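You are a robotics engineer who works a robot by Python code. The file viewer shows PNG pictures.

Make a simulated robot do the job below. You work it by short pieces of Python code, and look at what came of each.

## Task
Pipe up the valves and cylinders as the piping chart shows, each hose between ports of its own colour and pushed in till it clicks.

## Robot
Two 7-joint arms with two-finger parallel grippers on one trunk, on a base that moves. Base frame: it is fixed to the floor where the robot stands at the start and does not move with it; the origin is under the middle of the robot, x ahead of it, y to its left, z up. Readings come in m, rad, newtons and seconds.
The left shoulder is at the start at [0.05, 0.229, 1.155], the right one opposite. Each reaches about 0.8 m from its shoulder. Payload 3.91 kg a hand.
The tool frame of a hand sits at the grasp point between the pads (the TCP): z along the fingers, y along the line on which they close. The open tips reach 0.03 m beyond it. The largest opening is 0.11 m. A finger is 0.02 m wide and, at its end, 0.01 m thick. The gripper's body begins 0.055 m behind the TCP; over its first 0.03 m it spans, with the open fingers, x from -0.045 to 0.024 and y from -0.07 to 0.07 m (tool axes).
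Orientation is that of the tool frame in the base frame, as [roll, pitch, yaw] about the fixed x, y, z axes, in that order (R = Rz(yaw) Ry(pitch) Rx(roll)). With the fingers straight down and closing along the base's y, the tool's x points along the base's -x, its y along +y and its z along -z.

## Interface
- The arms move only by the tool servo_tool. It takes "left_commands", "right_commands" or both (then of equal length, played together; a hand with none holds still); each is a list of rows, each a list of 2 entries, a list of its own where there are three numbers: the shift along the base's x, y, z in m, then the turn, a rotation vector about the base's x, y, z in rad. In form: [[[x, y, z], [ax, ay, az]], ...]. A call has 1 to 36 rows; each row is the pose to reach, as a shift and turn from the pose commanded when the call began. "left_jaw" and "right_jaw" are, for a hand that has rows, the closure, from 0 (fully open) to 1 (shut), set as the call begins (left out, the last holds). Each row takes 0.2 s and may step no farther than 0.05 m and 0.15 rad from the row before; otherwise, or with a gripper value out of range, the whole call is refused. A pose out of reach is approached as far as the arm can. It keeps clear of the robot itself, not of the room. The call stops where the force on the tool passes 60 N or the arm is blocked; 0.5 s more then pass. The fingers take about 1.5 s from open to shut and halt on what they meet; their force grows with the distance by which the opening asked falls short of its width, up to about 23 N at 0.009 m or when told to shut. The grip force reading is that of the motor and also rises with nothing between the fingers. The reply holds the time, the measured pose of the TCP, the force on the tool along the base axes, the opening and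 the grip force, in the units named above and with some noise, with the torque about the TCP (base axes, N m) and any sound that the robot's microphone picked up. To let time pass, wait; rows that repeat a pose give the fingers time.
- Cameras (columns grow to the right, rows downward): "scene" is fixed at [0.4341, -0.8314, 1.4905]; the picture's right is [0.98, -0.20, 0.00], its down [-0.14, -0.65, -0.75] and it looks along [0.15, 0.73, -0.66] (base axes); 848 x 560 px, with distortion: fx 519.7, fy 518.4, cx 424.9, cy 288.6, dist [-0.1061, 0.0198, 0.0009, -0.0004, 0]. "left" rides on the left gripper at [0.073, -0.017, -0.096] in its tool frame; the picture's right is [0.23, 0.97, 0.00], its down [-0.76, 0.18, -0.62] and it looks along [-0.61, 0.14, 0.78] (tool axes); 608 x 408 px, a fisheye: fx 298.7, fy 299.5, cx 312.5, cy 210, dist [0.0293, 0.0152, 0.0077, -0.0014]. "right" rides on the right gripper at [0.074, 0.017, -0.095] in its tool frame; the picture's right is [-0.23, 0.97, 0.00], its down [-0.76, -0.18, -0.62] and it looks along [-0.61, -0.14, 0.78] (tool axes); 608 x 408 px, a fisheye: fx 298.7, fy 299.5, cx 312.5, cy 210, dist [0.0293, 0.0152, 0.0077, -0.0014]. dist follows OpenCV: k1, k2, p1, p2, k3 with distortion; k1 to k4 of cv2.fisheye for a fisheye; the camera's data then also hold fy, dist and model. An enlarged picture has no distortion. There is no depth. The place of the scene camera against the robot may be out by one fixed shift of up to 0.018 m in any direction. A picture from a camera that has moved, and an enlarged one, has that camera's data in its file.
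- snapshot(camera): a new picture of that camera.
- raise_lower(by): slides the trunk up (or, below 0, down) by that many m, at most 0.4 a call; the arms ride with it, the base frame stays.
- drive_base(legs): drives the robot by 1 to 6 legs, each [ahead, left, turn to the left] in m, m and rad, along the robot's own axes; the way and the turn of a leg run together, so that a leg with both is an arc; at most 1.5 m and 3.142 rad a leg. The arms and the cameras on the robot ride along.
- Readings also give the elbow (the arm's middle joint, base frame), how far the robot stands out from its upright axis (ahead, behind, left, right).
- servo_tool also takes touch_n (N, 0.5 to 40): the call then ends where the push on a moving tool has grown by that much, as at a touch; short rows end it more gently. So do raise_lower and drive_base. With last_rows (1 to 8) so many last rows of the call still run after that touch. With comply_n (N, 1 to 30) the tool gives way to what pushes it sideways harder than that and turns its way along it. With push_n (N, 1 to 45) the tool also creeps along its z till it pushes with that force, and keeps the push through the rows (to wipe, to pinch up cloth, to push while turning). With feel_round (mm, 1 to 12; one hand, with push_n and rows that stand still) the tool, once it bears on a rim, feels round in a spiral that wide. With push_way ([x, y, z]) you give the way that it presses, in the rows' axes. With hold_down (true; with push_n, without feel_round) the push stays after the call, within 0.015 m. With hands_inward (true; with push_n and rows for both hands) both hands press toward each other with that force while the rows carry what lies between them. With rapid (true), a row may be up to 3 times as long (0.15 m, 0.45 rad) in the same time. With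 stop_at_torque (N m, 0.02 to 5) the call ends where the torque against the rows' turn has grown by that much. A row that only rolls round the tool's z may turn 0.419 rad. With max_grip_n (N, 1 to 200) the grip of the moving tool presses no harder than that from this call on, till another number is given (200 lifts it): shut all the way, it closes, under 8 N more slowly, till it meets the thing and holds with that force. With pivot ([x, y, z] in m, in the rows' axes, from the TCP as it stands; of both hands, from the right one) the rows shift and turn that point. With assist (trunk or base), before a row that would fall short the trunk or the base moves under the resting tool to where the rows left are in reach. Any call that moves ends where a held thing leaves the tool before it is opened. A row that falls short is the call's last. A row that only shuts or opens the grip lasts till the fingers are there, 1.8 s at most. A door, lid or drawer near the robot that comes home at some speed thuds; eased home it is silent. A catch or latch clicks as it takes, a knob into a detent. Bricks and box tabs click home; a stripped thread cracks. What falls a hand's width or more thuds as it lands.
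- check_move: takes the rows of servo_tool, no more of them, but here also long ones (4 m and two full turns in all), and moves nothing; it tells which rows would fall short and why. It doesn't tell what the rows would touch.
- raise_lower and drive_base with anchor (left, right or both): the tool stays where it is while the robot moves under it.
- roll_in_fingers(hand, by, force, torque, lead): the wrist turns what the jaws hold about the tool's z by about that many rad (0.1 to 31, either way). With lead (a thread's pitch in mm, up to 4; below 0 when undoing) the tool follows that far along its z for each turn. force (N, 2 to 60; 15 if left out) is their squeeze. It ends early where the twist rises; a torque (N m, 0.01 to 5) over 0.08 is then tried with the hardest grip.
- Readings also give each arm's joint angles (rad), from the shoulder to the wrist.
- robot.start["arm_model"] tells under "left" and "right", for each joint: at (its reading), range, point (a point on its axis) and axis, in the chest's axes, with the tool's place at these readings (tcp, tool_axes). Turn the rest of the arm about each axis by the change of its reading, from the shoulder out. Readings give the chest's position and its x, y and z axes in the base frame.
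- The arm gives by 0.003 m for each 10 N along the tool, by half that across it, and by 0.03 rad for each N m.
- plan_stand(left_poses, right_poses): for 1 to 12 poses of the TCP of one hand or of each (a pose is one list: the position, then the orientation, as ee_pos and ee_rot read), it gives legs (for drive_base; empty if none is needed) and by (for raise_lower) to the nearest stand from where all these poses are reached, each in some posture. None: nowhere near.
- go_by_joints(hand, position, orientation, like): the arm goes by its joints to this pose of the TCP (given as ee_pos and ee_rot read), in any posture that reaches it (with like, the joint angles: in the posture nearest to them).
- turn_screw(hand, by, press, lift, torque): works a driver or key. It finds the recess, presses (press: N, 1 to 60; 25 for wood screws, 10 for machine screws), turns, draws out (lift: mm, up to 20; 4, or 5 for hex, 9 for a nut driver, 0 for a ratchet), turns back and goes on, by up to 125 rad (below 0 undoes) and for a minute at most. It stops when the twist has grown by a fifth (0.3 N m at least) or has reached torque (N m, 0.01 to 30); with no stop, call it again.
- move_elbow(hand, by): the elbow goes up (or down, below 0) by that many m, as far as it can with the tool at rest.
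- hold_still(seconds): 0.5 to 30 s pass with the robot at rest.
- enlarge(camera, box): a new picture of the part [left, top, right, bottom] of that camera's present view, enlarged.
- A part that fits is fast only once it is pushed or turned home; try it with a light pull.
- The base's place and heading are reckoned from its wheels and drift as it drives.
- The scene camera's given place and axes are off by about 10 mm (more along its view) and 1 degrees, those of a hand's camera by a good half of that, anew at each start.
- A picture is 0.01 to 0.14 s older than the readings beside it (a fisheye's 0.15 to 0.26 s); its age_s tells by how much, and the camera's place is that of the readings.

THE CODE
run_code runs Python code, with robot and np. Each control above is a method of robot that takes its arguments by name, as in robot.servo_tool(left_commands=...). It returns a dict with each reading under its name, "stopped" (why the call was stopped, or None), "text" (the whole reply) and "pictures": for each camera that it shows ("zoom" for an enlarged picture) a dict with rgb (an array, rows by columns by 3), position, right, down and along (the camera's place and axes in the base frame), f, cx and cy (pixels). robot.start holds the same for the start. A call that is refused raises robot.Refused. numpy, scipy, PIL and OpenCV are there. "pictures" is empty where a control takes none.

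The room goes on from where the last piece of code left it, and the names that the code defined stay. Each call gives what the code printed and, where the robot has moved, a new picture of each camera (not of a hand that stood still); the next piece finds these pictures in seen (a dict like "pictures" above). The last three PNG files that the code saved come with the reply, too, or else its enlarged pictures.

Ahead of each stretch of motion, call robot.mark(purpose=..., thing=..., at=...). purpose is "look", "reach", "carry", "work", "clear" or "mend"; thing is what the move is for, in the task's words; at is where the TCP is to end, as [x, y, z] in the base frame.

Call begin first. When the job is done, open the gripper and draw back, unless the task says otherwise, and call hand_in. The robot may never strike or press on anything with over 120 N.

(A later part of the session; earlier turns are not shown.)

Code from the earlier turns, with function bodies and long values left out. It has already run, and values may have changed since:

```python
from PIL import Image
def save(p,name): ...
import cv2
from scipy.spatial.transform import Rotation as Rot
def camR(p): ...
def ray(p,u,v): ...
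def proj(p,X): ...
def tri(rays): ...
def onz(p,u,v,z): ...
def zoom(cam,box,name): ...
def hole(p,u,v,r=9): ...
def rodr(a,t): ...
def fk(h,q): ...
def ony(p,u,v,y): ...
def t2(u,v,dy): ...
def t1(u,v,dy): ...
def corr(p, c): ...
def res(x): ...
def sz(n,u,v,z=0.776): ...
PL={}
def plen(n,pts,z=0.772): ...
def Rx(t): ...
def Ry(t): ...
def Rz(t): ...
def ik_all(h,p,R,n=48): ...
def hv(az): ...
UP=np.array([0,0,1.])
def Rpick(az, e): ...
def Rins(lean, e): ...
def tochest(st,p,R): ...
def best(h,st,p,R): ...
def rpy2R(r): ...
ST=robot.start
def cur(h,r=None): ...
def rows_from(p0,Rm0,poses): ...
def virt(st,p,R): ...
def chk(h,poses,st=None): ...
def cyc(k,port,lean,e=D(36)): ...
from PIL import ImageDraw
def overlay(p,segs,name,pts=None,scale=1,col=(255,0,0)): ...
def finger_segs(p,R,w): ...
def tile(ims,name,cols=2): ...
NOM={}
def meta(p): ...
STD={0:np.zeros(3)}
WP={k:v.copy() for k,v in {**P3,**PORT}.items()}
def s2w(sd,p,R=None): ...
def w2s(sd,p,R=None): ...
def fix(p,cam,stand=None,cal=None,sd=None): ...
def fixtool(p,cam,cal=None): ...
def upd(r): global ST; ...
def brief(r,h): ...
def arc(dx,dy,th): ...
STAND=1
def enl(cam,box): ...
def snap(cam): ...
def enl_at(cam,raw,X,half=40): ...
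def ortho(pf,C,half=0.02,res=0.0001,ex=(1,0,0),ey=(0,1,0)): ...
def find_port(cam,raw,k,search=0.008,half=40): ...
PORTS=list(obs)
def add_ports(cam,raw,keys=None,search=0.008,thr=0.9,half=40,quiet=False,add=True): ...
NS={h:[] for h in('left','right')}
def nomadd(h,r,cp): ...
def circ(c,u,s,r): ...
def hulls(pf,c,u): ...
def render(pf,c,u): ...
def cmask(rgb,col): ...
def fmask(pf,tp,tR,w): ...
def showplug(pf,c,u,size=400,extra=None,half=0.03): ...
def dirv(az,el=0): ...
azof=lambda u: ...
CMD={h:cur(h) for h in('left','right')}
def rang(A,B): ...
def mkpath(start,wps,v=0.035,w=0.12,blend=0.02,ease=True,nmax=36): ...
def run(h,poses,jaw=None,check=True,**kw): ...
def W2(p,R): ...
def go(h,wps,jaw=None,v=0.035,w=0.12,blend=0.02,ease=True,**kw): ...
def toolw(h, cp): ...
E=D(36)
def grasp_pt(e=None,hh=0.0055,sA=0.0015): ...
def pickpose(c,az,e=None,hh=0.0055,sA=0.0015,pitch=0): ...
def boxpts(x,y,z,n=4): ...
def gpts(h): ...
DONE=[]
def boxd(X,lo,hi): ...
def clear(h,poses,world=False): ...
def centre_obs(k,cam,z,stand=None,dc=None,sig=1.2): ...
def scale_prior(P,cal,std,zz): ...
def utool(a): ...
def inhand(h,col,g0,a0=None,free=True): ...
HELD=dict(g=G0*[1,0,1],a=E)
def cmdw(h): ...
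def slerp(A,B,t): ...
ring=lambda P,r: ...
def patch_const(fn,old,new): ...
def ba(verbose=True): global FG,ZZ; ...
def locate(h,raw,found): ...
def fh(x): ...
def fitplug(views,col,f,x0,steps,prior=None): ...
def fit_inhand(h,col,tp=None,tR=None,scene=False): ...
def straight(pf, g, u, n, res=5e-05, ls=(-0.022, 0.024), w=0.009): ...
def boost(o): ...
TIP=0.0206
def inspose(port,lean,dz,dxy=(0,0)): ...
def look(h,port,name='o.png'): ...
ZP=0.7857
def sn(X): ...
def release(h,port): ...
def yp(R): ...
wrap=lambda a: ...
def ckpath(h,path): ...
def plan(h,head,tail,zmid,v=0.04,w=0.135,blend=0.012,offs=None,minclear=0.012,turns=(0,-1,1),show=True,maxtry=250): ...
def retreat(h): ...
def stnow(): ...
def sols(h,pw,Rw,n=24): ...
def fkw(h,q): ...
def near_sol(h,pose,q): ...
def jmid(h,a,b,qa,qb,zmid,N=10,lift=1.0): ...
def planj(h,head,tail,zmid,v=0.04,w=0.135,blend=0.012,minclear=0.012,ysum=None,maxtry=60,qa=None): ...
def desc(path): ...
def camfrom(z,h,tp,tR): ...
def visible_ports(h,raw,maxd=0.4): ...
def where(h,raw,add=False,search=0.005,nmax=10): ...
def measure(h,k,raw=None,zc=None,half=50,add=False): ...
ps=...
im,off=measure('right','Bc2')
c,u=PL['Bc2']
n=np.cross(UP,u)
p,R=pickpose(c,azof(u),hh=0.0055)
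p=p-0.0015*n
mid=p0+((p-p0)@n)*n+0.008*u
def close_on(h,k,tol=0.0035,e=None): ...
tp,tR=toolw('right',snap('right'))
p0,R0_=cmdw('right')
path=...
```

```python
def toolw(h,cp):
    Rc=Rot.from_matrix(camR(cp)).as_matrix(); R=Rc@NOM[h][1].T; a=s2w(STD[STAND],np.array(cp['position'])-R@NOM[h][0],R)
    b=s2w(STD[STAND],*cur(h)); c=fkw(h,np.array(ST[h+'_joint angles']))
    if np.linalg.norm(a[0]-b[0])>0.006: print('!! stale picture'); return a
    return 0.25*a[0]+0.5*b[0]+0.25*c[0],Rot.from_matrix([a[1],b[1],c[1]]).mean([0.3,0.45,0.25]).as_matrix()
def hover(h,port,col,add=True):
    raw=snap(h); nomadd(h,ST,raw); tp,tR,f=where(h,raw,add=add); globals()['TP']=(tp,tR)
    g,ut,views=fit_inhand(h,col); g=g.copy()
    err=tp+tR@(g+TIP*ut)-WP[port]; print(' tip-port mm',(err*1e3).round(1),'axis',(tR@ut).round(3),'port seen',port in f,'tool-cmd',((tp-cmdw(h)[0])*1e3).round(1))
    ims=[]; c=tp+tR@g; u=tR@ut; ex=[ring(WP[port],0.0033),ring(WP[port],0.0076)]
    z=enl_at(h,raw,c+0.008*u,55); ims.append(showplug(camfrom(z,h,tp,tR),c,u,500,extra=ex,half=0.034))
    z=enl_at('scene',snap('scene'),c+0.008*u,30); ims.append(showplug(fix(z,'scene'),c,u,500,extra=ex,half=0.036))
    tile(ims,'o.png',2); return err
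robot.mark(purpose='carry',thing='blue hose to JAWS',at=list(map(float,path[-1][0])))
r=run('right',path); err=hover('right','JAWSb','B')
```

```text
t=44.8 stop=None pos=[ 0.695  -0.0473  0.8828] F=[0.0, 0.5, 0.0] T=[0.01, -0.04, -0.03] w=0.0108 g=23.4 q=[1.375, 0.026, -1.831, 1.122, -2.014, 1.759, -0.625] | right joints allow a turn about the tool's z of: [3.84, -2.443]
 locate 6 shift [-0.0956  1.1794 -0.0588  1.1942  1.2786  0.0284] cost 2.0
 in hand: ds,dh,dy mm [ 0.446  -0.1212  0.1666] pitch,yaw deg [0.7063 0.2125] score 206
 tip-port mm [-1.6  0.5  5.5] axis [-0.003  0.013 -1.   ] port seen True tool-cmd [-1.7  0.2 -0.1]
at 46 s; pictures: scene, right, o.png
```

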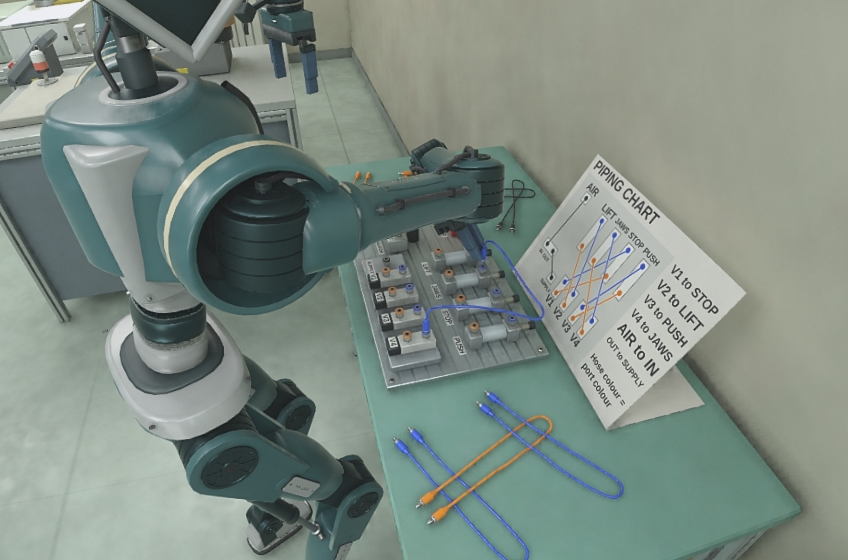

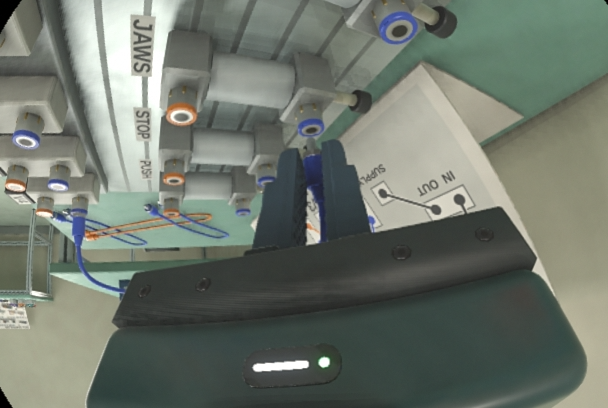

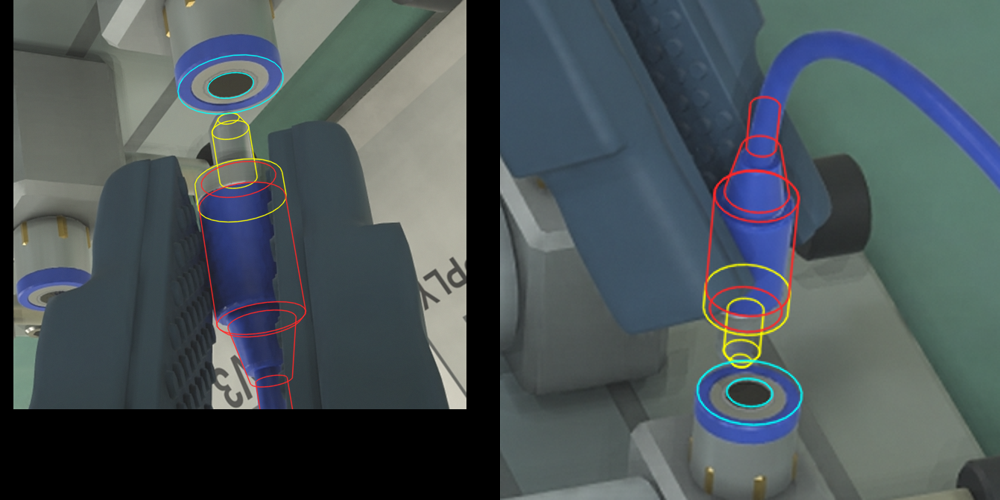

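```python
def insert(h,port,err,name=''):
    p0,Rc=cmdw(h); pz=p0-err; z0=np.mean([ST[h+'_ee_pos'][2],toolw(h,snap(h))[0][2]])-err[2]
    robot.mark(purpose='work',thing=(name or 'hose')+' into '+port,at=list(map(float,W2(pz-0.0105*UP,Rc)[0])))
    r=run(h,[W2(pz+dz*UP,Rc) for dz in(0.0035,0.002,-0.001,-0.0045)],touch_n=5,check=False); d=(z0-r[h+'_ee_pos'][2])*1e3
    F=np.array(r[h+'_contact_force']); print(' depth',round(d,1))
    if r['stopped'] or F[2]>4.5 or d<2.5:
        pc=W2(pz,Rc)[0]; pc[2]=r[h+'_ee_pos'][2] if r['stopped'] else CMD[h][0][2]; CMD[h]=(pc,W2(pz,Rc)[1]); look(h,port); print('NOT IN'); return False
    return seat(h,port,pz,Rc,z0)
def seat(h,port,pz,Rc,z0):
    r=run(h,[W2(pz-dz*UP,Rc) for dz in(0.007,0.0095,0.012,0.0145,0.017,0.0185)],check=False); d=(z0-r[h+'_ee_pos'][2])*1e3; print(' depth',round(d,1),r.get('heard'))
    if 'snap' not in str(r.get('heard')): look(h,port); print('NO SNAP'); return False
    zs_=r[h+'_ee_pos'][2]; F=r[h+'_contact_force'][2]; pc,Rb=CMD[h]; zn=pc[2]+F*0.00042
    r=run(h,[(np.r_[pc[:2],zn-0.002],Rb),(np.r_[pc[:2],zn+0.0025],Rb)],check=False); print(' pull',r[h+'_contact_force'][2],'rose',round((r[h+'_ee_pos'][2]-zs_)*1e3,1))
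    ok=r[h+'_contact_force'][2]<-2.5
    if ok: DONE.append(port)
    look(h,port); return ok
ok=insert('right','JAWSb',err,'blue hose')
z1=enl('scene',[400,225,580,370]); z2=enl('scene',[460,375,560,440]); z3=enl('left',[0,0,220,220]); save(z1,'a.png'); tile([Image.fromarray(z2['rgb']),Image.fromarray(z3['rgb'])],'b.png',2)
```

```text
t=46.7 stop=None pos=[ 0.6971 -0.0459  0.8753] F=[0.9, -1.5, 3.2] T=[-0.1, -0.07, -0.04] w=0.0105 g=23.6 q=[1.36, 0.014, -1.841, 1.091, -2.021, 1.745, -0.635] | right joints allow a turn about the tool's z of: [3.84, -2.269]
 depth 2.3
NOT IN
at 47 s; pictures: scene, right, o.png, a.png, b.png
```

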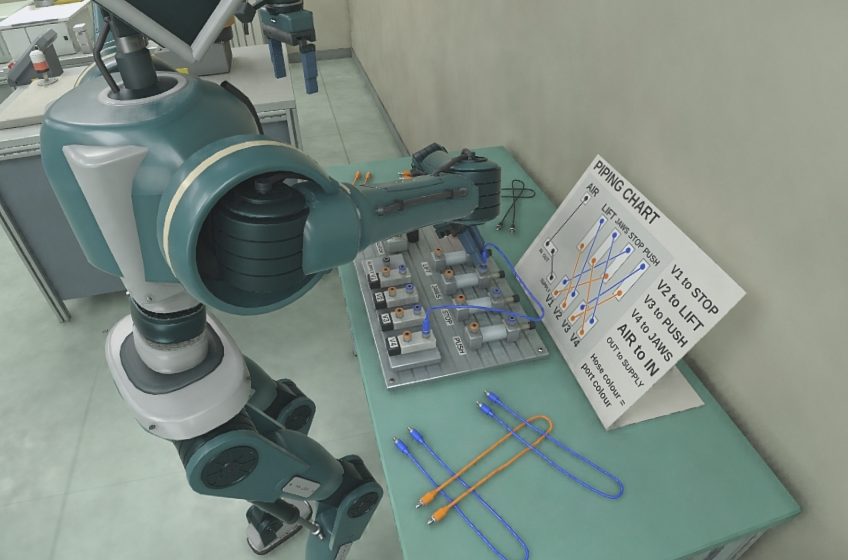

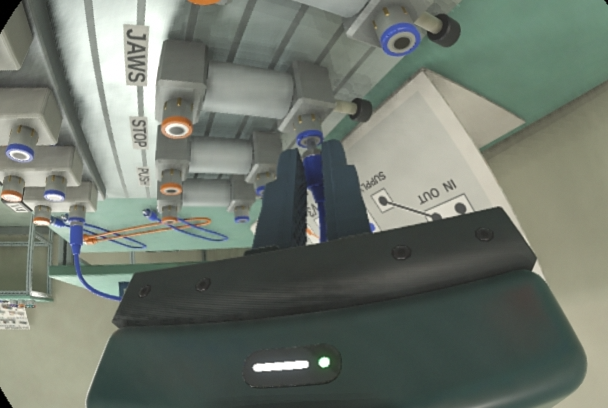

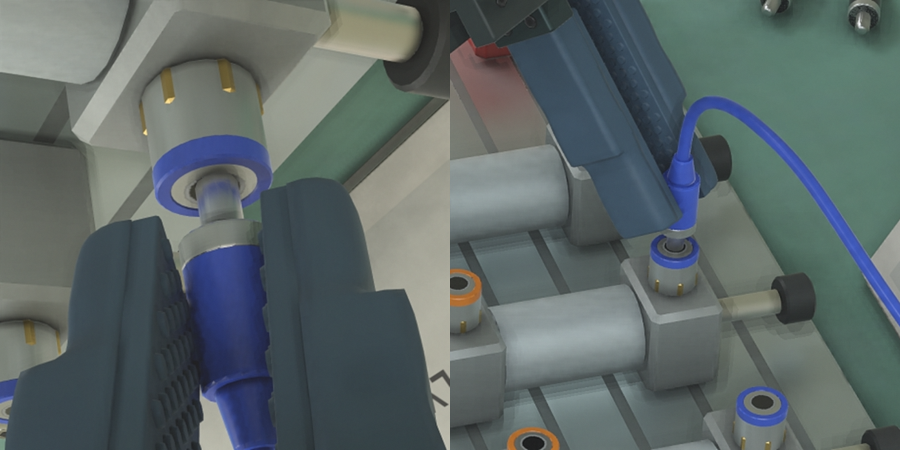

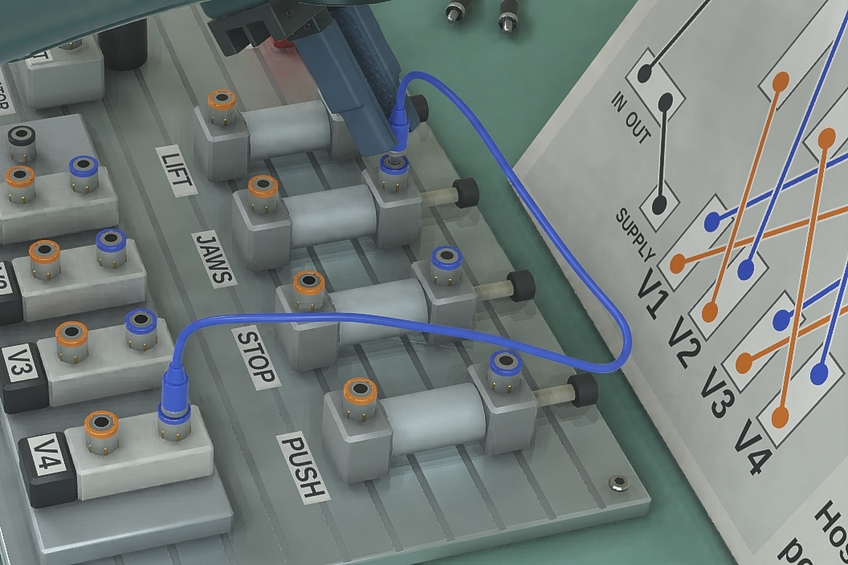

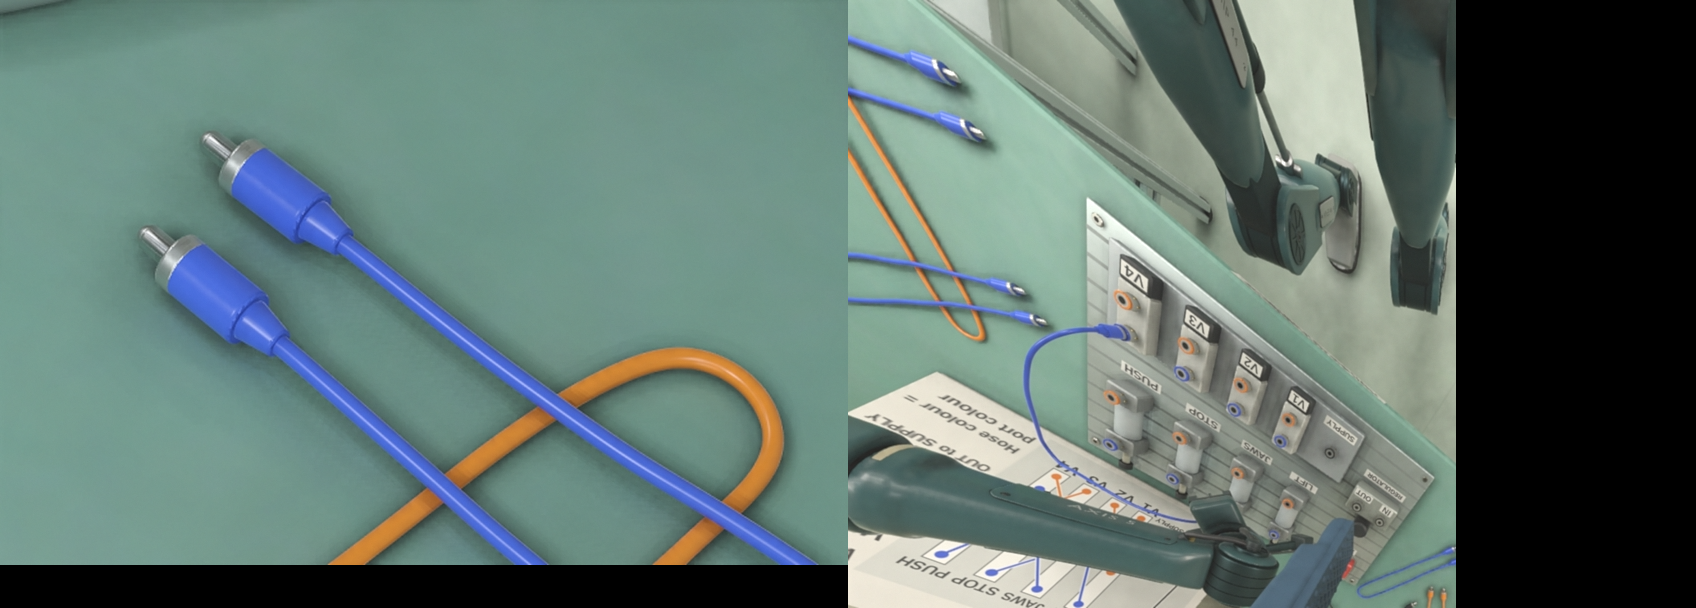

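```python
def insert(h,port,err,name=''):
    p0,Rc=cmdw(h); pz=p0-err; z0=np.mean([ST[h+'_ee_pos'][2],toolw(h,snap(h))[0][2]])-err[2]
    robot.mark(purpose='work',thing=(name or 'hose')+' into '+port,at=list(map(float,W2(pz-0.0105*UP,Rc)[0])))
    r=run(h,[W2(pz+dz*UP,Rc) for dz in(0.0035,0.002,-0.001,-0.0045)],touch_n=6,check=False); d=(z0-r[h+'_ee_pos'][2])*1e3
    F=np.array(r[h+'_contact_force']); print(' depth',round(d,1)); globals()['INS']=(pz,Rc,z0)
    if r['stopped'] or F[2]>6 or d<1.5:
        pc=W2(pz,Rc)[0]; pc[2]=r[h+'_ee_pos'][2] if r['stopped'] else CMD[h][0][2]; CMD[h]=(pc,W2(pz,Rc)[1]); look(h,port); print('NOT IN'); return False
    if np.linalg.norm(F[:2])>1.2: pz=pz+np.r_[F[:2],0]*0.0003
    return seat(h,port,pz,Rc,z0)
pz,Rc=cmdw('right'); pz=pz+0.0045*UP+np.array([0.9,-1.5,0])*0.0003
ok=seat('right','JAWSb',pz,Rc,0.8753+0.0023)
```

```text
t=48.2 stop=None pos=[ 0.6978 -0.0465  0.8674] F=[0.1, -2.5, 16.6] T=[-0.39, -0.15, -0.05] w=0.0105 g=22.4 q=[1.344, -0.003, -1.854, 1.059, -2.033, 1.735, -0.637] | right joints allow a turn about the tool's z of: [3.84, -2.269] heard: snap
 depth 10.2 snap
t=48.7 stop=None pos=[ 0.6981 -0.0468  0.8676] F=[1.9, -1.9, -1.9] T=[-0.04, -0.06, -0.04] w=0.0105 g=23.3 q=[1.349, 0.009, -1.848, 1.079, -2.026, 1.733, -0.634] | right joints allow a turn about the tool's z of: [3.84, -2.269]
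 pull -1.9 rose 0.2
at 49 s; pictures: scene, right, o.png
```

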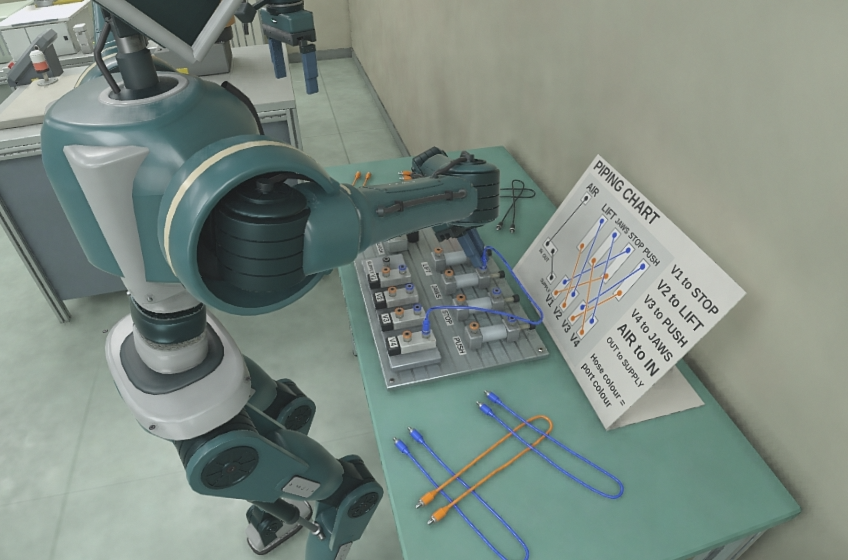

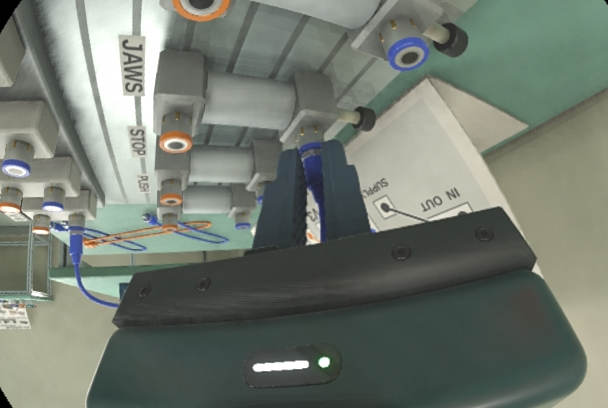

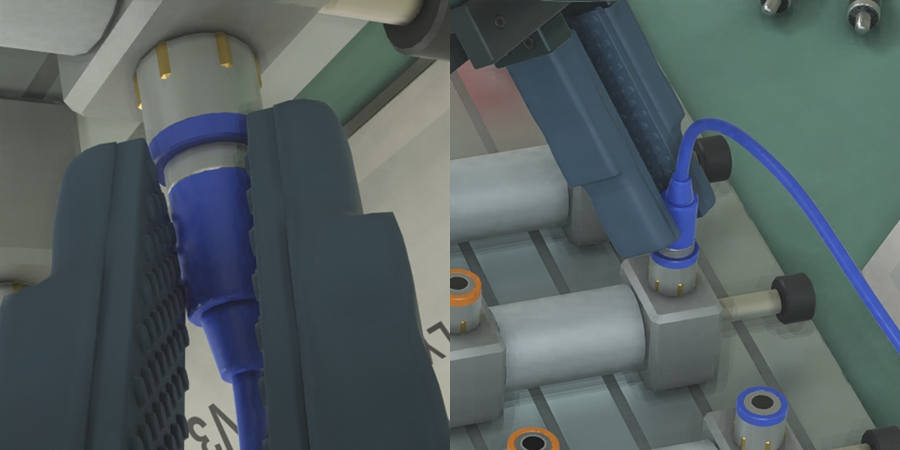

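```python
pc,Rb=CMD['right']; r=run('right',[(pc+0.002*UP,Rb)],check=False)
if r['right_contact_force'][2]<-3.5: DONE.append('JAWSb')
def seat(h,port,pz,Rc,z0):
    r=run(h,[W2(pz-dz*UP,Rc) for dz in(0.007,0.0095,0.012,0.0145,0.017,0.0185)],check=False); d=(z0-r[h+'_ee_pos'][2])*1e3; print(' depth',round(d,1),r.get('heard'))
    if 'snap' not in str(r.get('heard')): look(h,port); print('NO SNAP'); return False
    zs_=r[h+'_ee_pos'][2]; pc,Rb=CMD[h]; zn=max(zs_,pc[2]+r[h+'_contact_force'][2]*0.00048)
    r=run(h,[(np.r_[pc[:2],zn-0.002],Rb),(np.r_[pc[:2],zn+0.003],Rb)],check=False); print(' pull',r[h+'_contact_force'][2],'rose',round((r[h+'_ee_pos'][2]-zs_)*1e3,1))
    ok=r[h+'_contact_force'][2]<-2.5
    if ok: DONE.append(port)
    look(h,port); return ok
def hose3d(views,col,lo=(0.42,-0.42,0.78),hi=(0.85,0.3,1.02),res=0.002):
    """voxels that fall on the hose's colour in every view"""
    g=[np.arange(a,b,res) for a,b in zip(lo,hi)]; X=np.stack(np.meshgrid(*g,indexing='ij'),-1).reshape(-1,3)
    for pf in views:
        m=cmask(pf['rgb'],col)>0.8; c=(X-pf['position'])@camR(pf); ok=c[:,2]>0.01; X=X[ok]; c=c[ok]
        u=np.round(pf['f']*c[:,0]/c[:,2]+pf['cx']).astype(int); v=np.round(pf['f']*c[:,1]/c[:,2]+pf['cy']).astype(int)
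        ok=(u>=0)&(v>=0)&(u<m.shape[1])&(v<m.shape[0]); X=X[ok]; X=X[m[v[ok],u[ok]]]
    return X
import matplotlib; matplotlib.use('Agg')
```

```text
t=49.2 stop=None pos=[ 0.6982 -0.0469  0.8678] F=[1.8, -1.9, -5.5] T=[0.02, -0.01, 0.01] w=0.0105 g=23.1 q=[1.351, 0.014, -1.847, 1.084, -2.025, 1.731, -0.634] | right joints allow a turn about the tool's z of: [3.84, -2.269]
Traceback (most recent call last):
  File "code53", line 20, in <module>
    import matplotlib; matplotlib.use('Agg')
    ^^^^^^^^^^^^^^^^^
ModuleNotFoundError: No module named 'matplotlib'
at 49 s; pictures: scene
```

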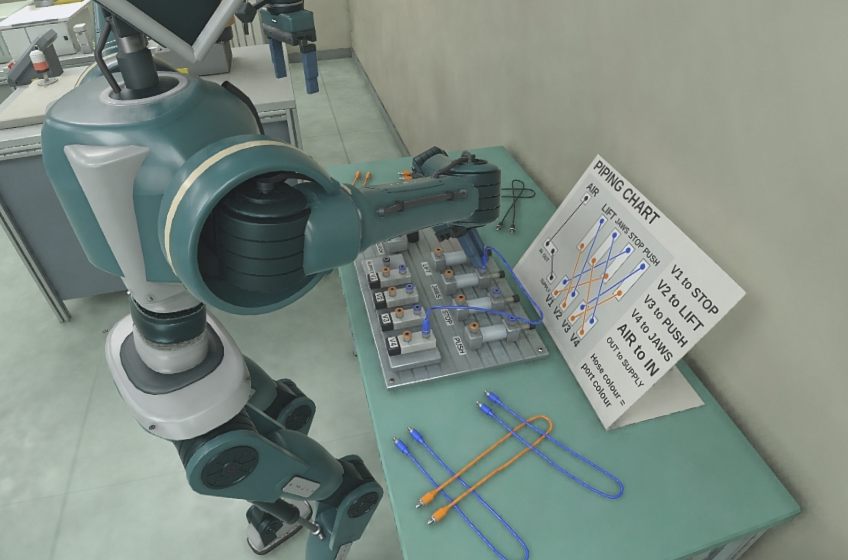

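```python
def topview(sets,name=None,lo=(0.42,-0.42),hi=(0.86,0.3),s=1300,extra=()):
    W,H=int((hi[1]-lo[1])*s),int((hi[0]-lo[0])*s); im=Image.new('RGB',(W,H),(235,235,235)); d=ImageDraw.Draw(im)
    f=lambda X:((hi[1]-X[1])*s,(hi[0]-X[0])*s)
    for k in PORTS:
        x,y=f(WP[k]); d.ellipse([x-10,y-10,x+10,y+10],outline='black',fill='gray' if k in DONE else None); d.text((x+11,y-5),k,fill='black')
    for X in sets:
        for P in X[np.argsort(X[:,2])]:
            t=np.clip((P[2]-0.78)/0.16,0,1); col=tuple(int(v) for v in cv2.applyColorMap(np.uint8([[t*255]]),cv2.COLORMAP_JET)[0,0][::-1]); x,y=f(P); d.rectangle([x-1,y-1,x+1,y+1],fill=col)
    for i,z in enumerate(np.arange(0.78,0.941,0.02)): d.text((5,5+12*i),'%.2f'%z,fill=tuple(int(v) for v in cv2.applyColorMap(np.uint8([[(z-0.78)/0.16*255]]),cv2.COLORMAP_JET)[0,0][::-1]))
    if name: im.save(name)
    return im
za=fix(enl('scene',[400,225,580,370]),'scene'); zb=fix(enl('left',[0,0,150,170]),'left')
X=hose3d([za,zb],'B'); topview([X],'o.png')
def scene_plug(k,t,b,z=None,zc=None):
    pf=fix(z,'scene'); zc=zc or ZP; t,b=onz(pf,*t,zc),onz(pf,*b,zc); u=(t-b)/np.linalg.norm(t-b)
    x,sc_=fitplug([(pf,None)],k[0],lambda x:(np.r_[x[:2],zc],dirv(x[2])),np.r_[((t+b)/2)[:2],azof(u)],[0.001,0.001,0.03]); PL[k]=(np.r_[x[:2],zc],dirv(x[2])); print(k,PL[k][0],round(np.degrees(x[2]),1),round(sc_))
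z2=enl('scene',[460,375,560,440]); scene_plug('Bb1',(143,230),(282,346),z2); scene_plug('Bb2',(206,136),(347,245),z2)
```

```text
Bb1 [ 0.6265 -0.3617  0.7857] 119.7 298
Bb2 [ 0.6459 -0.3419  0.7857] 121.4 293
at 49 s; pictures: o.png
```

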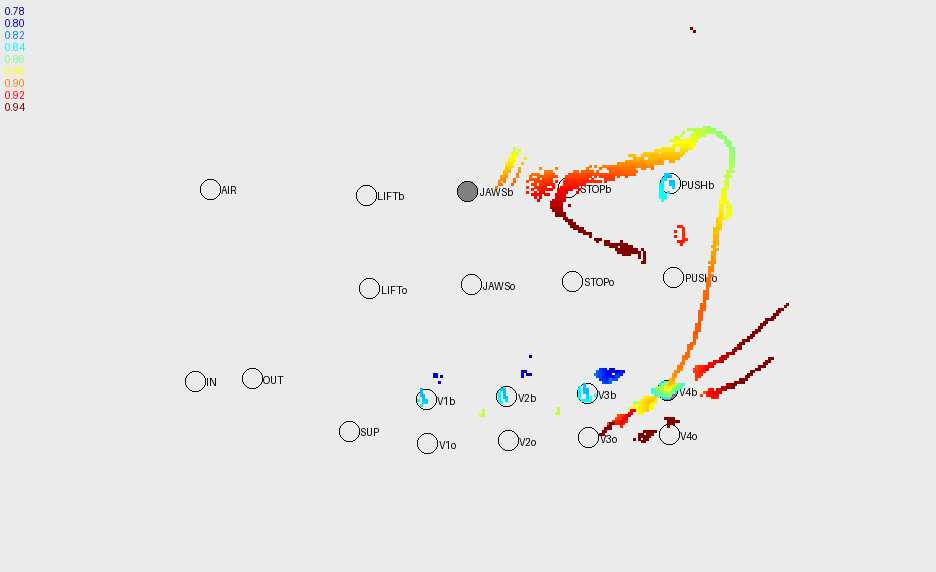

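```python
OPEN=0.019
def release(h,port):
    robot.mark(purpose='clear',thing='hose at '+port,at=list(map(float,CMD[h][0]-0.04*CMD[h][1][:,2])))
    pc,Rc=CMD[h]; return run(h,[(pc-0.0025*UP,Rc)]*2,jaw=OPEN,check=False)
def anyplan(h,head,tail,zmid,**kw):
    return planj(h,head,tail,zmid,**kw) or plan(h,head,tail,zmid,maxtry=60,**kw)
def plan_pick(h,k,head,zmid=0.96,e=None,daz=0,**kw):
    c,u=PL[k]; p,R=pickpose(c,azof(u)+daz,e=e,pitch=np.arcsin(u[2])); pre=p+0.03*UP; print('at pick',clear(h,[(p,R)],True))
    return anyplan(h,head,[(pre+0.04*UP,R),(pre,R)],zmid,**kw)
def descend(h,k,e=None,dn=0.0,hh=0.0054,daz=0):
    raw=snap(h); nomadd(h,ST,raw); c0=PL[k][0].copy(); im,off=measure(h,k,raw); c,u=PL[k]
    if np.linalg.norm(c-c0)>0.008: im.save('o.png'); print('MOVED MUCH'); return False
    p,R=pickpose(c,azof(u)+daz,e=e,hh=hh,pitch=np.arcsin(u[2])); p=p+dn*np.cross(UP,u)-off*[0.6,0.6,0.8]
    r=go(h,[(p+0.016*UP,R),(p,R)],v=0.008,blend=0.003,touch_n=4)
    if r['stopped'] and cmdw(h)[0][2]-p[2]>0.0035: measure(h,k)[0].save('o.png'); print('STOPPED EARLY',(cmdw(h)[0]-p)*1e3); return False
    return close_on(h,k,e=e)
c,u=PL['Bb2']
path=plan_pick('right','Bb2',retreat('right'),0.97)
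if path:
    desc(path); release('right','JAWSb'); robot.mark(purpose='reach',thing='second blue hose, first plug',at=list(map(float,path[-1][0]-0.03*UP)))
    r=run('right',path); ok=descend('right','Bb2',dn=-0.0005)
```

```text
at pick {'chart': 0.0797, 'table': 0.0218, 'panel': 0.091, 'plugs': 0.1929}
planj 0 0.72 [ 1.17  1.43 -1.83  1.65 -0.57  1.06 -2.03] 0.3 19 {'chart': 0.0941, 'table': 0.0518, 'panel': 0.0659, 'plugs': 0.0753}
[ 0.695 -0.042  0.883] [129. 126.] ytilt 0.0
[ 0.686 -0.044  0.936] [130. 123.] ytilt -4.0
[ 0.684 -0.087  0.956] [132. 112.] ytilt -15.0
[ 0.679 -0.131  0.968] [136.  98.] ytilt -22.0
[ 0.672 -0.176  0.972] [141.  80.] ytilt -24.0
[ 0.664 -0.221  0.966] [143.  64.] ytilt -22.0
[ 0.657 -0.265  0.948] [140.  51.] ytilt -16.0
[ 0.652 -0.31   0.919] [132.  42.] ytilt -8.0
[ 0.648 -0.355  0.875] [121.  36.] ytilt -1.0
[ 0.648 -0.358  0.836] [121.  36.] ytilt -0.0
t=49.9 stop=None pos=[ 0.697  -0.0472  0.868 ] F=[-0.2, 0.4, -0.7] T=[0.0, 0.0, -0.03] w=0.0187 g=0.0 q=[1.351, 0.012, -1.847, 1.084, -2.025, 1.73, -0.635] | right joints allow a turn about the tool's z of: [3.84, -2.269]
t=54.2 stop=None pos=[ 0.6458 -0.3584  0.8366] F=[-0.5, -0.6, -0.5] T=[-0.06, 0.0, 0.0] w=0.0187 g=0.1 q=[0.834, 1.354, -1.536, 1.555, -0.595, 1.054, -2.08] | right joints allow a turn about the tool's z of: [5.236, -0.873]
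 locate 1 shift [ 1.0336 -0.7141 -0.7646 -0.2855  0.134  -0.5008] cost 0.8
Bb2 at [ 0.6461 -0.3416  0.7857] az 120.3 moved [0.2 0.3 0. ] score 230 tool-cmd [-0.8 -0.9  0.2] in tool [-30.3   1.4  43.9]
t=55.9 stop=None pos=[ 0.6461 -0.3577  0.8062] F=[-1.0, 0.3, 0.1] T=[0.04, -0.02, 0.0] w=0.0188 g=0.1 q=[0.777, 1.295, -1.539, 1.477, -0.564, 1.025, -2.147] | right joints allow a turn about the tool's z of: [5.411, -0.873]
Bb2 at [ 0.6455 -0.3414  0.7857] az 120.2 moved [-0.7  0.1  0. ] score 295 tool-cmd [-2.4 -1.   0.8] in tool [-6.8  0.9 26.1]
 h 4.8 sA 1.6 y 0.9 yaw 0.1
t=56.7 stop=None pos=[ 0.6457 -0.3574  0.8051] F=[-0.6, 0.3, -0.1] T=[-0.01, 0.0, 0.0] w=0.0106 g=22.9 q=[0.777, 1.293, -1.539, 1.478, -0.565, 1.023, -2.143] | right joints allow a turn about the tool's z of: [5.411, -0.873]
 in hand: ds,dh,dy mm [-0.2586 -0.0706  0.1733] pitch,yaw deg [0.342  0.0138] score 190
at 57 s; pictures: scene, right, o.png
```

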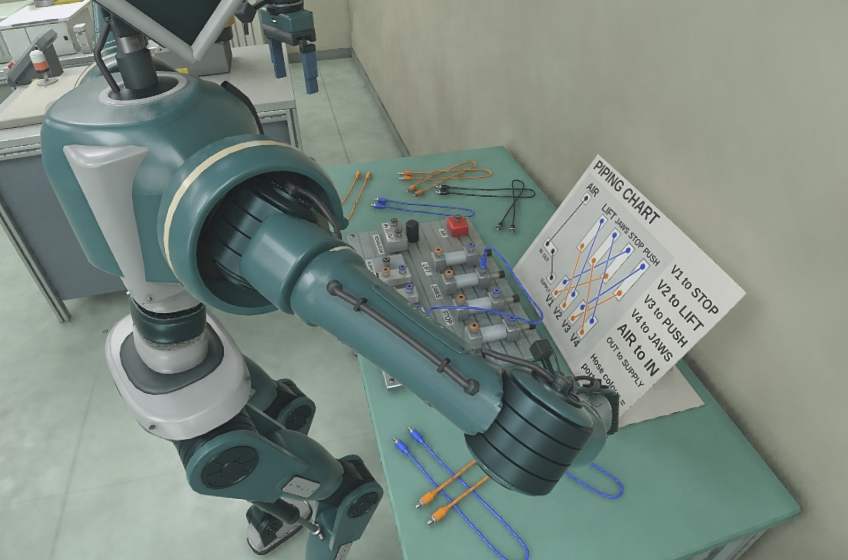

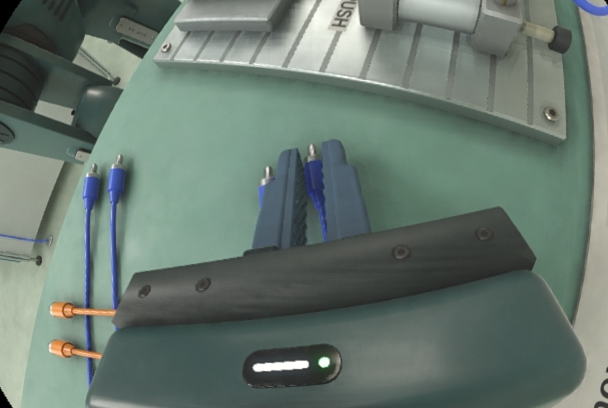

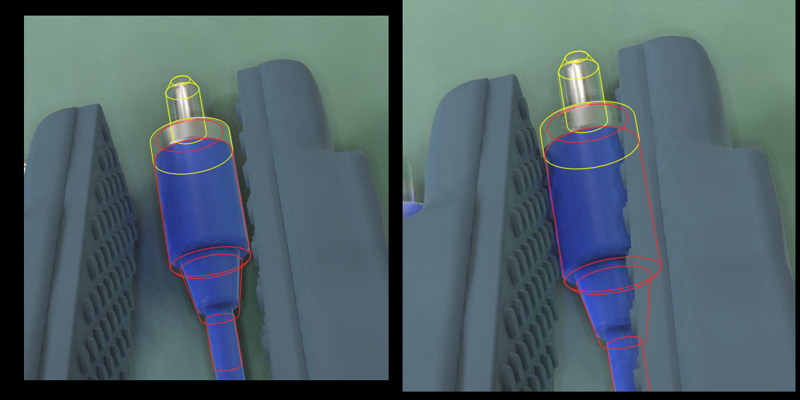

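```python
def carry(h,port,lean,name,zmid=0.95,up=0.05,over=0.055,go_=True,dz=0.006,**kw):
    p0,R0_=cmdw(h); pi_,Ri=inspose(port,lean,dz)
    path=anyplan(h,[(p0+0.02*UP,R0_),(p0+up*UP,R0_)],[(pi_+over*UP,Ri),(pi_,Ri)],zmid,**{**dict(v=0.035),**kw})
    if path is None or not go_: return path
    robot.mark(purpose='carry',thing=name+' to '+port,at=list(map(float,path[-1][0]))); return run(h,path)
r=carry('right','PUSHb',135,'second blue hose',zmid=0.955,over=0.065); err=hover('right','PUSHb','B')
```

```text
planj 0 0.57 [ 1.73  0.52 -2.08  1.86 -1.88  1.66 -0.5 ] 0.3 20 {'chart': 0.0855, 'table': 0.0333, 'panel': 0.0643, 'plugs': 0.0718}
t=61.1 stop=None pos=[ 0.6954 -0.2029  0.8805] F=[-0.3, 0.7, 0.0] T=[-0.03, -0.03, 0.02] w=0.0108 g=23.0 q=[1.466, 0.531, -1.97, 1.78, -2.089, 1.696, -0.518] | right joints allow a turn about the tool's z of: [3.665, -2.618]
 locate 3 shift [ 0.7072  0.6427  0.8495  0.3839 -0.0233 -0.2887] cost 0.6
 in hand: ds,dh,dy mm [ 0.0059 -0.1206  0.0998] pitch,yaw deg [-0.0148  0.3841] score 198
 tip-port mm [-2.6  0.1  6.4] axis [ 0.002  0.004 -1.   ] port seen True tool-cmd [-2.8 -0.   0.5]
at 61 s; pictures: scene, right, o.png
```

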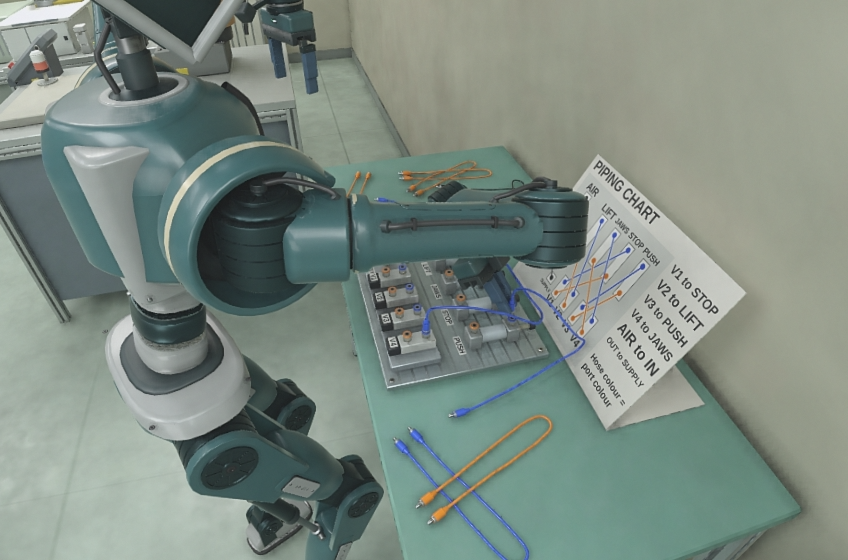

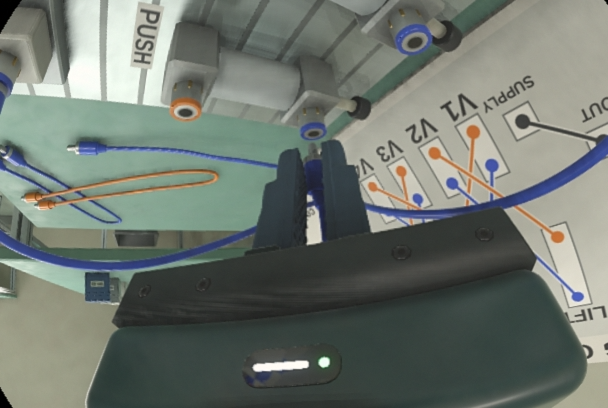

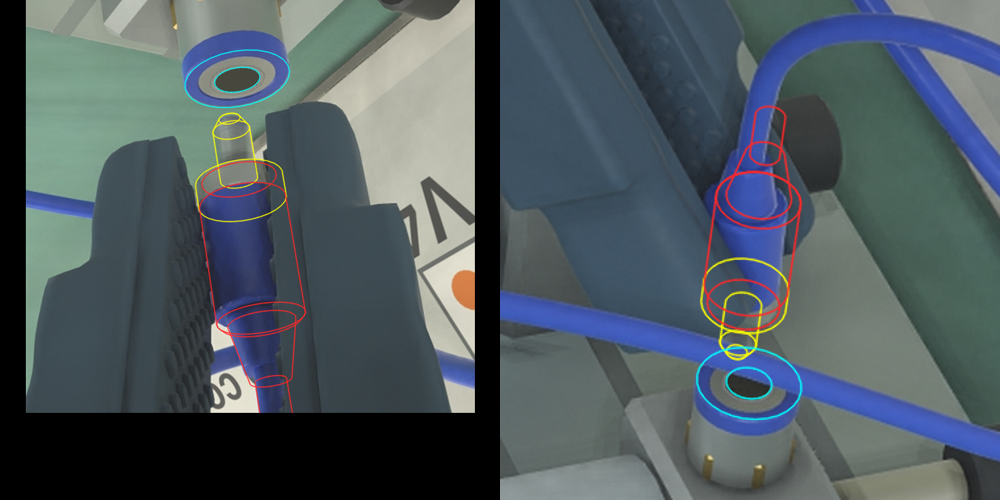

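```python
def fmask1(pf,tp,tR,w,sgs):
    M=np.zeros(pf['rgb'].shape[:2],np.uint8)
    for sg in sgs:
        for (z0,z1,t,a) in((0.0312,0.002,0.0115,0.011),(0.002,-0.045,0.016,0.012)):
            X=np.array([[sx*a,sg*(w/2-0.0002+dy),z] for sx in(1,-1) for dy in(0,t) for z in(z0,z1)])
            cv2.fillConvexPoly(M,cv2.convexHull(np.round(proj(pf,tp+X@tR.T)).astype(np.int32)),1)
    return M>0
def fit_inhand(h,col,tp=None,tR=None,scene=False):
    g0,a0=HELD['g'],HELD['a']; z,pf,dc=inhand(h,col,g0); u0=utool(a0); n0=np.array([np.cos(a0),0,-np.sin(a0)]); views=[(pf,dc)]; pr=[0.002,0.0005,0.001,0.03,0.03]
    def fh(x):
        u=utool(a0+x[3])+[0,x[4],0]; return g0+x[0]*u0+x[1]*n0+[0,x[2],0],u/np.linalg.norm(u)
    if scene:
        zs=fix(enl_at('scene',snap('scene'),tp+tR@g0,30),'scene')
        q=dict(zs); q['position']=tR.T@(zs['position']-tp); q['right'],q['down'],q['along']=(tR.T@camR(zs)).T
        dcs=fmask1(q,np.zeros(3),np.eye(3),ST[h+'_width'],[np.sign(q['position'][1])]); M=(render(q,g0,u0)>128)&~dcs
        vis=(cmask(q['rgb'],col)[M]>0.7).mean() if M.sum()>300 else 0; print(' scene sees',round(float(vis),2))
        if vis>0.6: views.append((q,dcs)); pr=[0.002,0.0012,0.001,0.06,0.03]
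    x,sc_=fitplug(views,col,fh,np.zeros(5),[0.001,0.001,0.0005,0.05,0.02],prior=pr)
    g,u=fh(x); print(' in hand: ds,dh,dy mm',(x[:3]*1e3).round(1),'pitch,yaw deg',np.degrees(x[3:]).round(1),'score',round(sc_))
    return g,u,views
def hover(h,port,col,add=True,scene=True):
    raw=snap(h); nomadd(h,ST,raw); tp,tR,f=where(h,raw,add=add); globals()['TP']=(tp,tR)
    g,ut,views=fit_inhand(h,col,tp,tR,scene); g=g.copy()
    err=tp+tR@(g+TIP*ut)-WP[port]; print(' tip-port mm',(err*1e3).round(1),'axis',(tR@ut).round(3),'port seen',port in f,'tool-cmd',((tp-cmdw(h)[0])*1e3).round(1))
    ims=[]; c=tp+tR@g; u=tR@ut; ex=[ring(WP[port],0.0033),ring(WP[port],0.0076)]
    z=enl_at(h,raw,c+0.008*u,55); ims.append(showplug(camfrom(z,h,tp,tR),c,u,450,extra=ex,half=0.032))
    z=enl_at('scene',snap('scene'),c+0.008*u,30); ims.append(showplug(fix(z,'scene'),c,u,450,extra=ex,half=0.034))
    tile(ims,'h.png',2); return err
err=hover('right','PUSHb','B',add=False)
if np.linalg.norm(err[:2]-[-0.0032,0.0005])<0.0012: ok=insert('right','PUSHb',err,'second blue hose')
z2=enl('scene',[420,385,510,445]); save(z2,'a.png')
```

```text
locate 3 shift [ 0.6558  0.7187  0.8316  0.4015 -0.0186 -0.2954] cost 0.6
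 scene sees 0.73
 in hand: ds,dh,dy mm [-0.9  1.4  0.2] pitch,yaw deg [-1.1 -0.2] score 348
 tip-port mm [-3.6  0.9  7.3] axis [ 0.009 -0.017 -1.   ] port seen True tool-cmd [-2.9  0.1  0.4]
t=62.7 stop=stopped in row 4 (right hand): the force on the tool changed by as much as was asked; the commanded pose now lies on the row's line, as far along as the tool got pos=[ 0.7003 -0.2047  0.8726] F=[-2.7, -1.7, 0.9] T=[-0.08, 0.08, -0.07] w=0.0108 g=22.8 q=[1.45, 0.525, -1.977, 1.752, -2.098, 1.679, -0.529] | right joints allow a turn about the tool's z of: [3.84, -2.618] stopped in row 4 (right hand): the force on the tool changed by as much as was asked; the commanded pose now lies on the row's line, as far along as the tool got
 depth 0.7
NOT IN
at 63 s; pictures: scene, right, h.png, o.png, a.png
```

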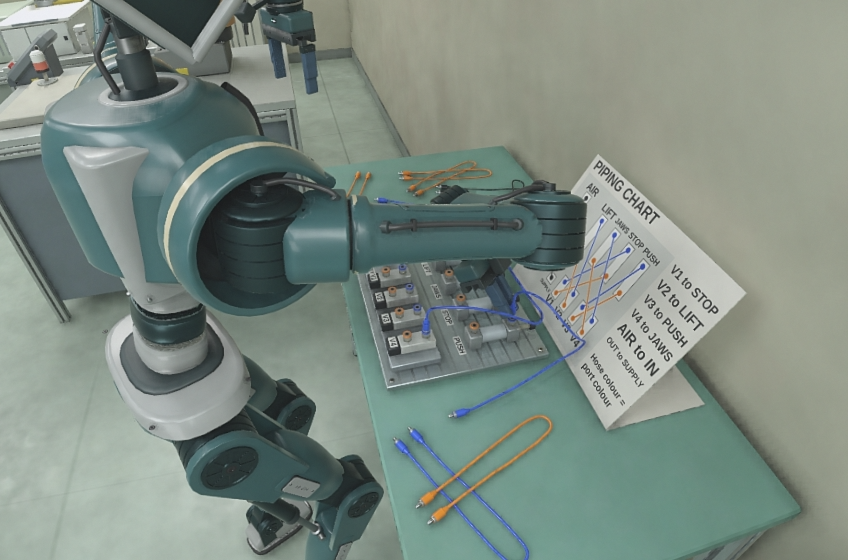

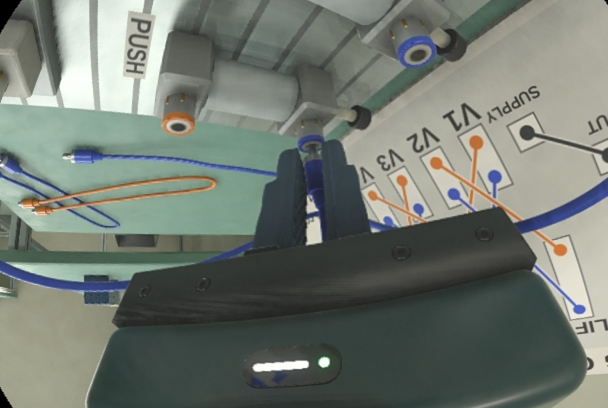

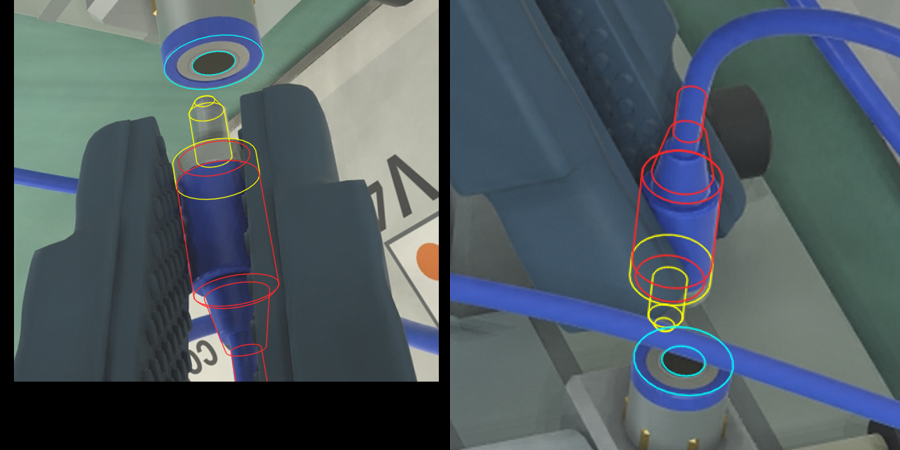

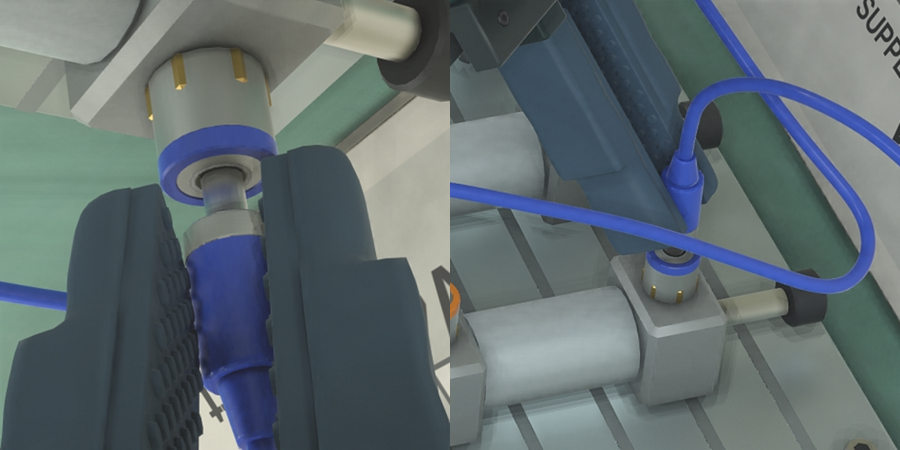

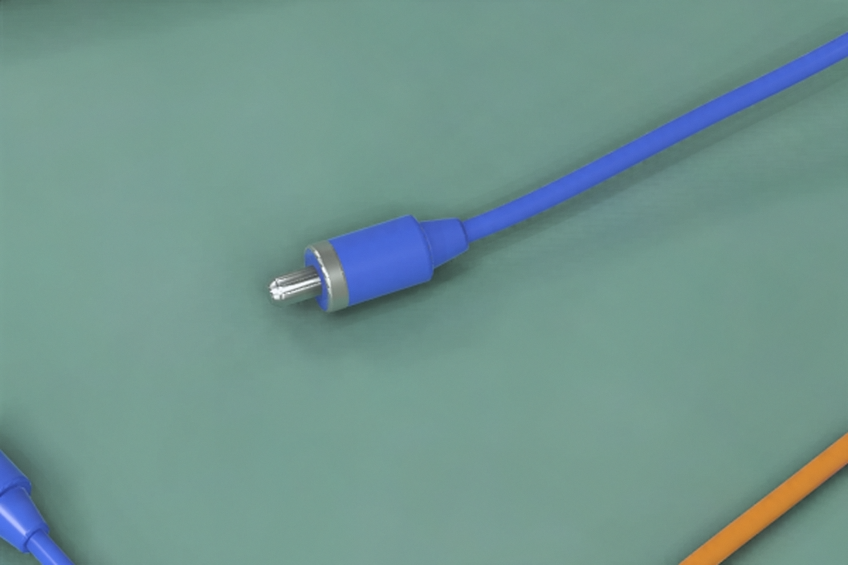

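```python
def insert(h,port,err,name=''):
    p0,Rc=cmdw(h); off=TP[0]-p0; pz=p0-err+off*[0.65,0.65,0.0]; z0=TP[0][2]-err[2]
    robot.mark(purpose='work',thing=(name or 'hose')+' into '+port,at=list(map(float,W2(pz-0.0105*UP,Rc)[0])))
    r=run(h,[W2(pz+dz*UP,Rc) for dz in(0.0035,0.002,-0.001,-0.0045)],touch_n=8,check=False); d=(z0-r[h+'_ee_pos'][2])*1e3
    F=np.array(r[h+'_contact_force']); print(' depth',round(d,1)); globals()['INS']=(pz,Rc,z0)
    if r['stopped'] or F[2]>6.5 or d<1.2:
        pc=W2(pz,Rc)[0]; pc[2]=r[h+'_ee_pos'][2] if r['stopped'] else CMD[h][0][2]; CMD[h]=(pc,W2(pz,Rc)[1]); look(h,port); print('NOT IN'); return False
    if np.linalg.norm(F[:2])>1.2: pz=pz+np.r_[F[:2],0]*0.0003
    return seat(h,port,pz,Rc,z0)
pz,Rc,z0=INS; pz=pz+[-0.0013,-0.0006,0]
r=run('right',[W2(pz+dz*UP,Rc) for dz in(-0.001,-0.003,-0.005)],touch_n=8,check=False); d=(z0-r['right_ee_pos'][2])*1e3; print(d)
if not r['stopped'] and d>2: ok=seat('right','PUSHb',pz,Rc,z0)
z2=enl('scene',[420,385,510,445]); pf=fix(z2,'scene'); zl=fix(enl_at('left',snap('left'),onz(pf,370,265,ZP),40),'left') if enl_at('left',snap('left'),onz(pf,370,265,ZP),40) else None
scene_plug('Bb1',(272,291),(466,231),z2)
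c,u=PL['Bb1']; zr=fix(enl_at('right',snap('right'),c,40),'right')
x,sc_=fitplug([(pf,None),(zr,None)],'B',lambda x:(x[:3],dirv(x[3],x[4])),np.r_[c,azof(u),0],[0.001]*3+[0.03,0.05]); print(x,np.degrees(x[3:]),sc_)
tile([showplug(v,x[:3],dirv(x[3],x[4]),350) for v in(pf,zr)],'a.png',2)
```

```text
t=63.7 stop=None pos=[ 0.6993 -0.204   0.8716] F=[-3.4, -0.5, 5.3] T=[-0.11, 0.04, -0.07] w=0.0108 g=22.4 q=[1.447, 0.524, -1.979, 1.751, -2.105, 1.677, -0.524] | right joints allow a turn about the tool's z of: [3.84, -2.618]
1.6791387093487709
Bb1 [ 0.5828 -0.3597  0.7857] -171.5 273
[ 0.5829 -0.3591  0.7847 -2.99    0.0019] [-171.3159    0.1078] 609.8697794579234
at 64 s; pictures: scene, a.png
```

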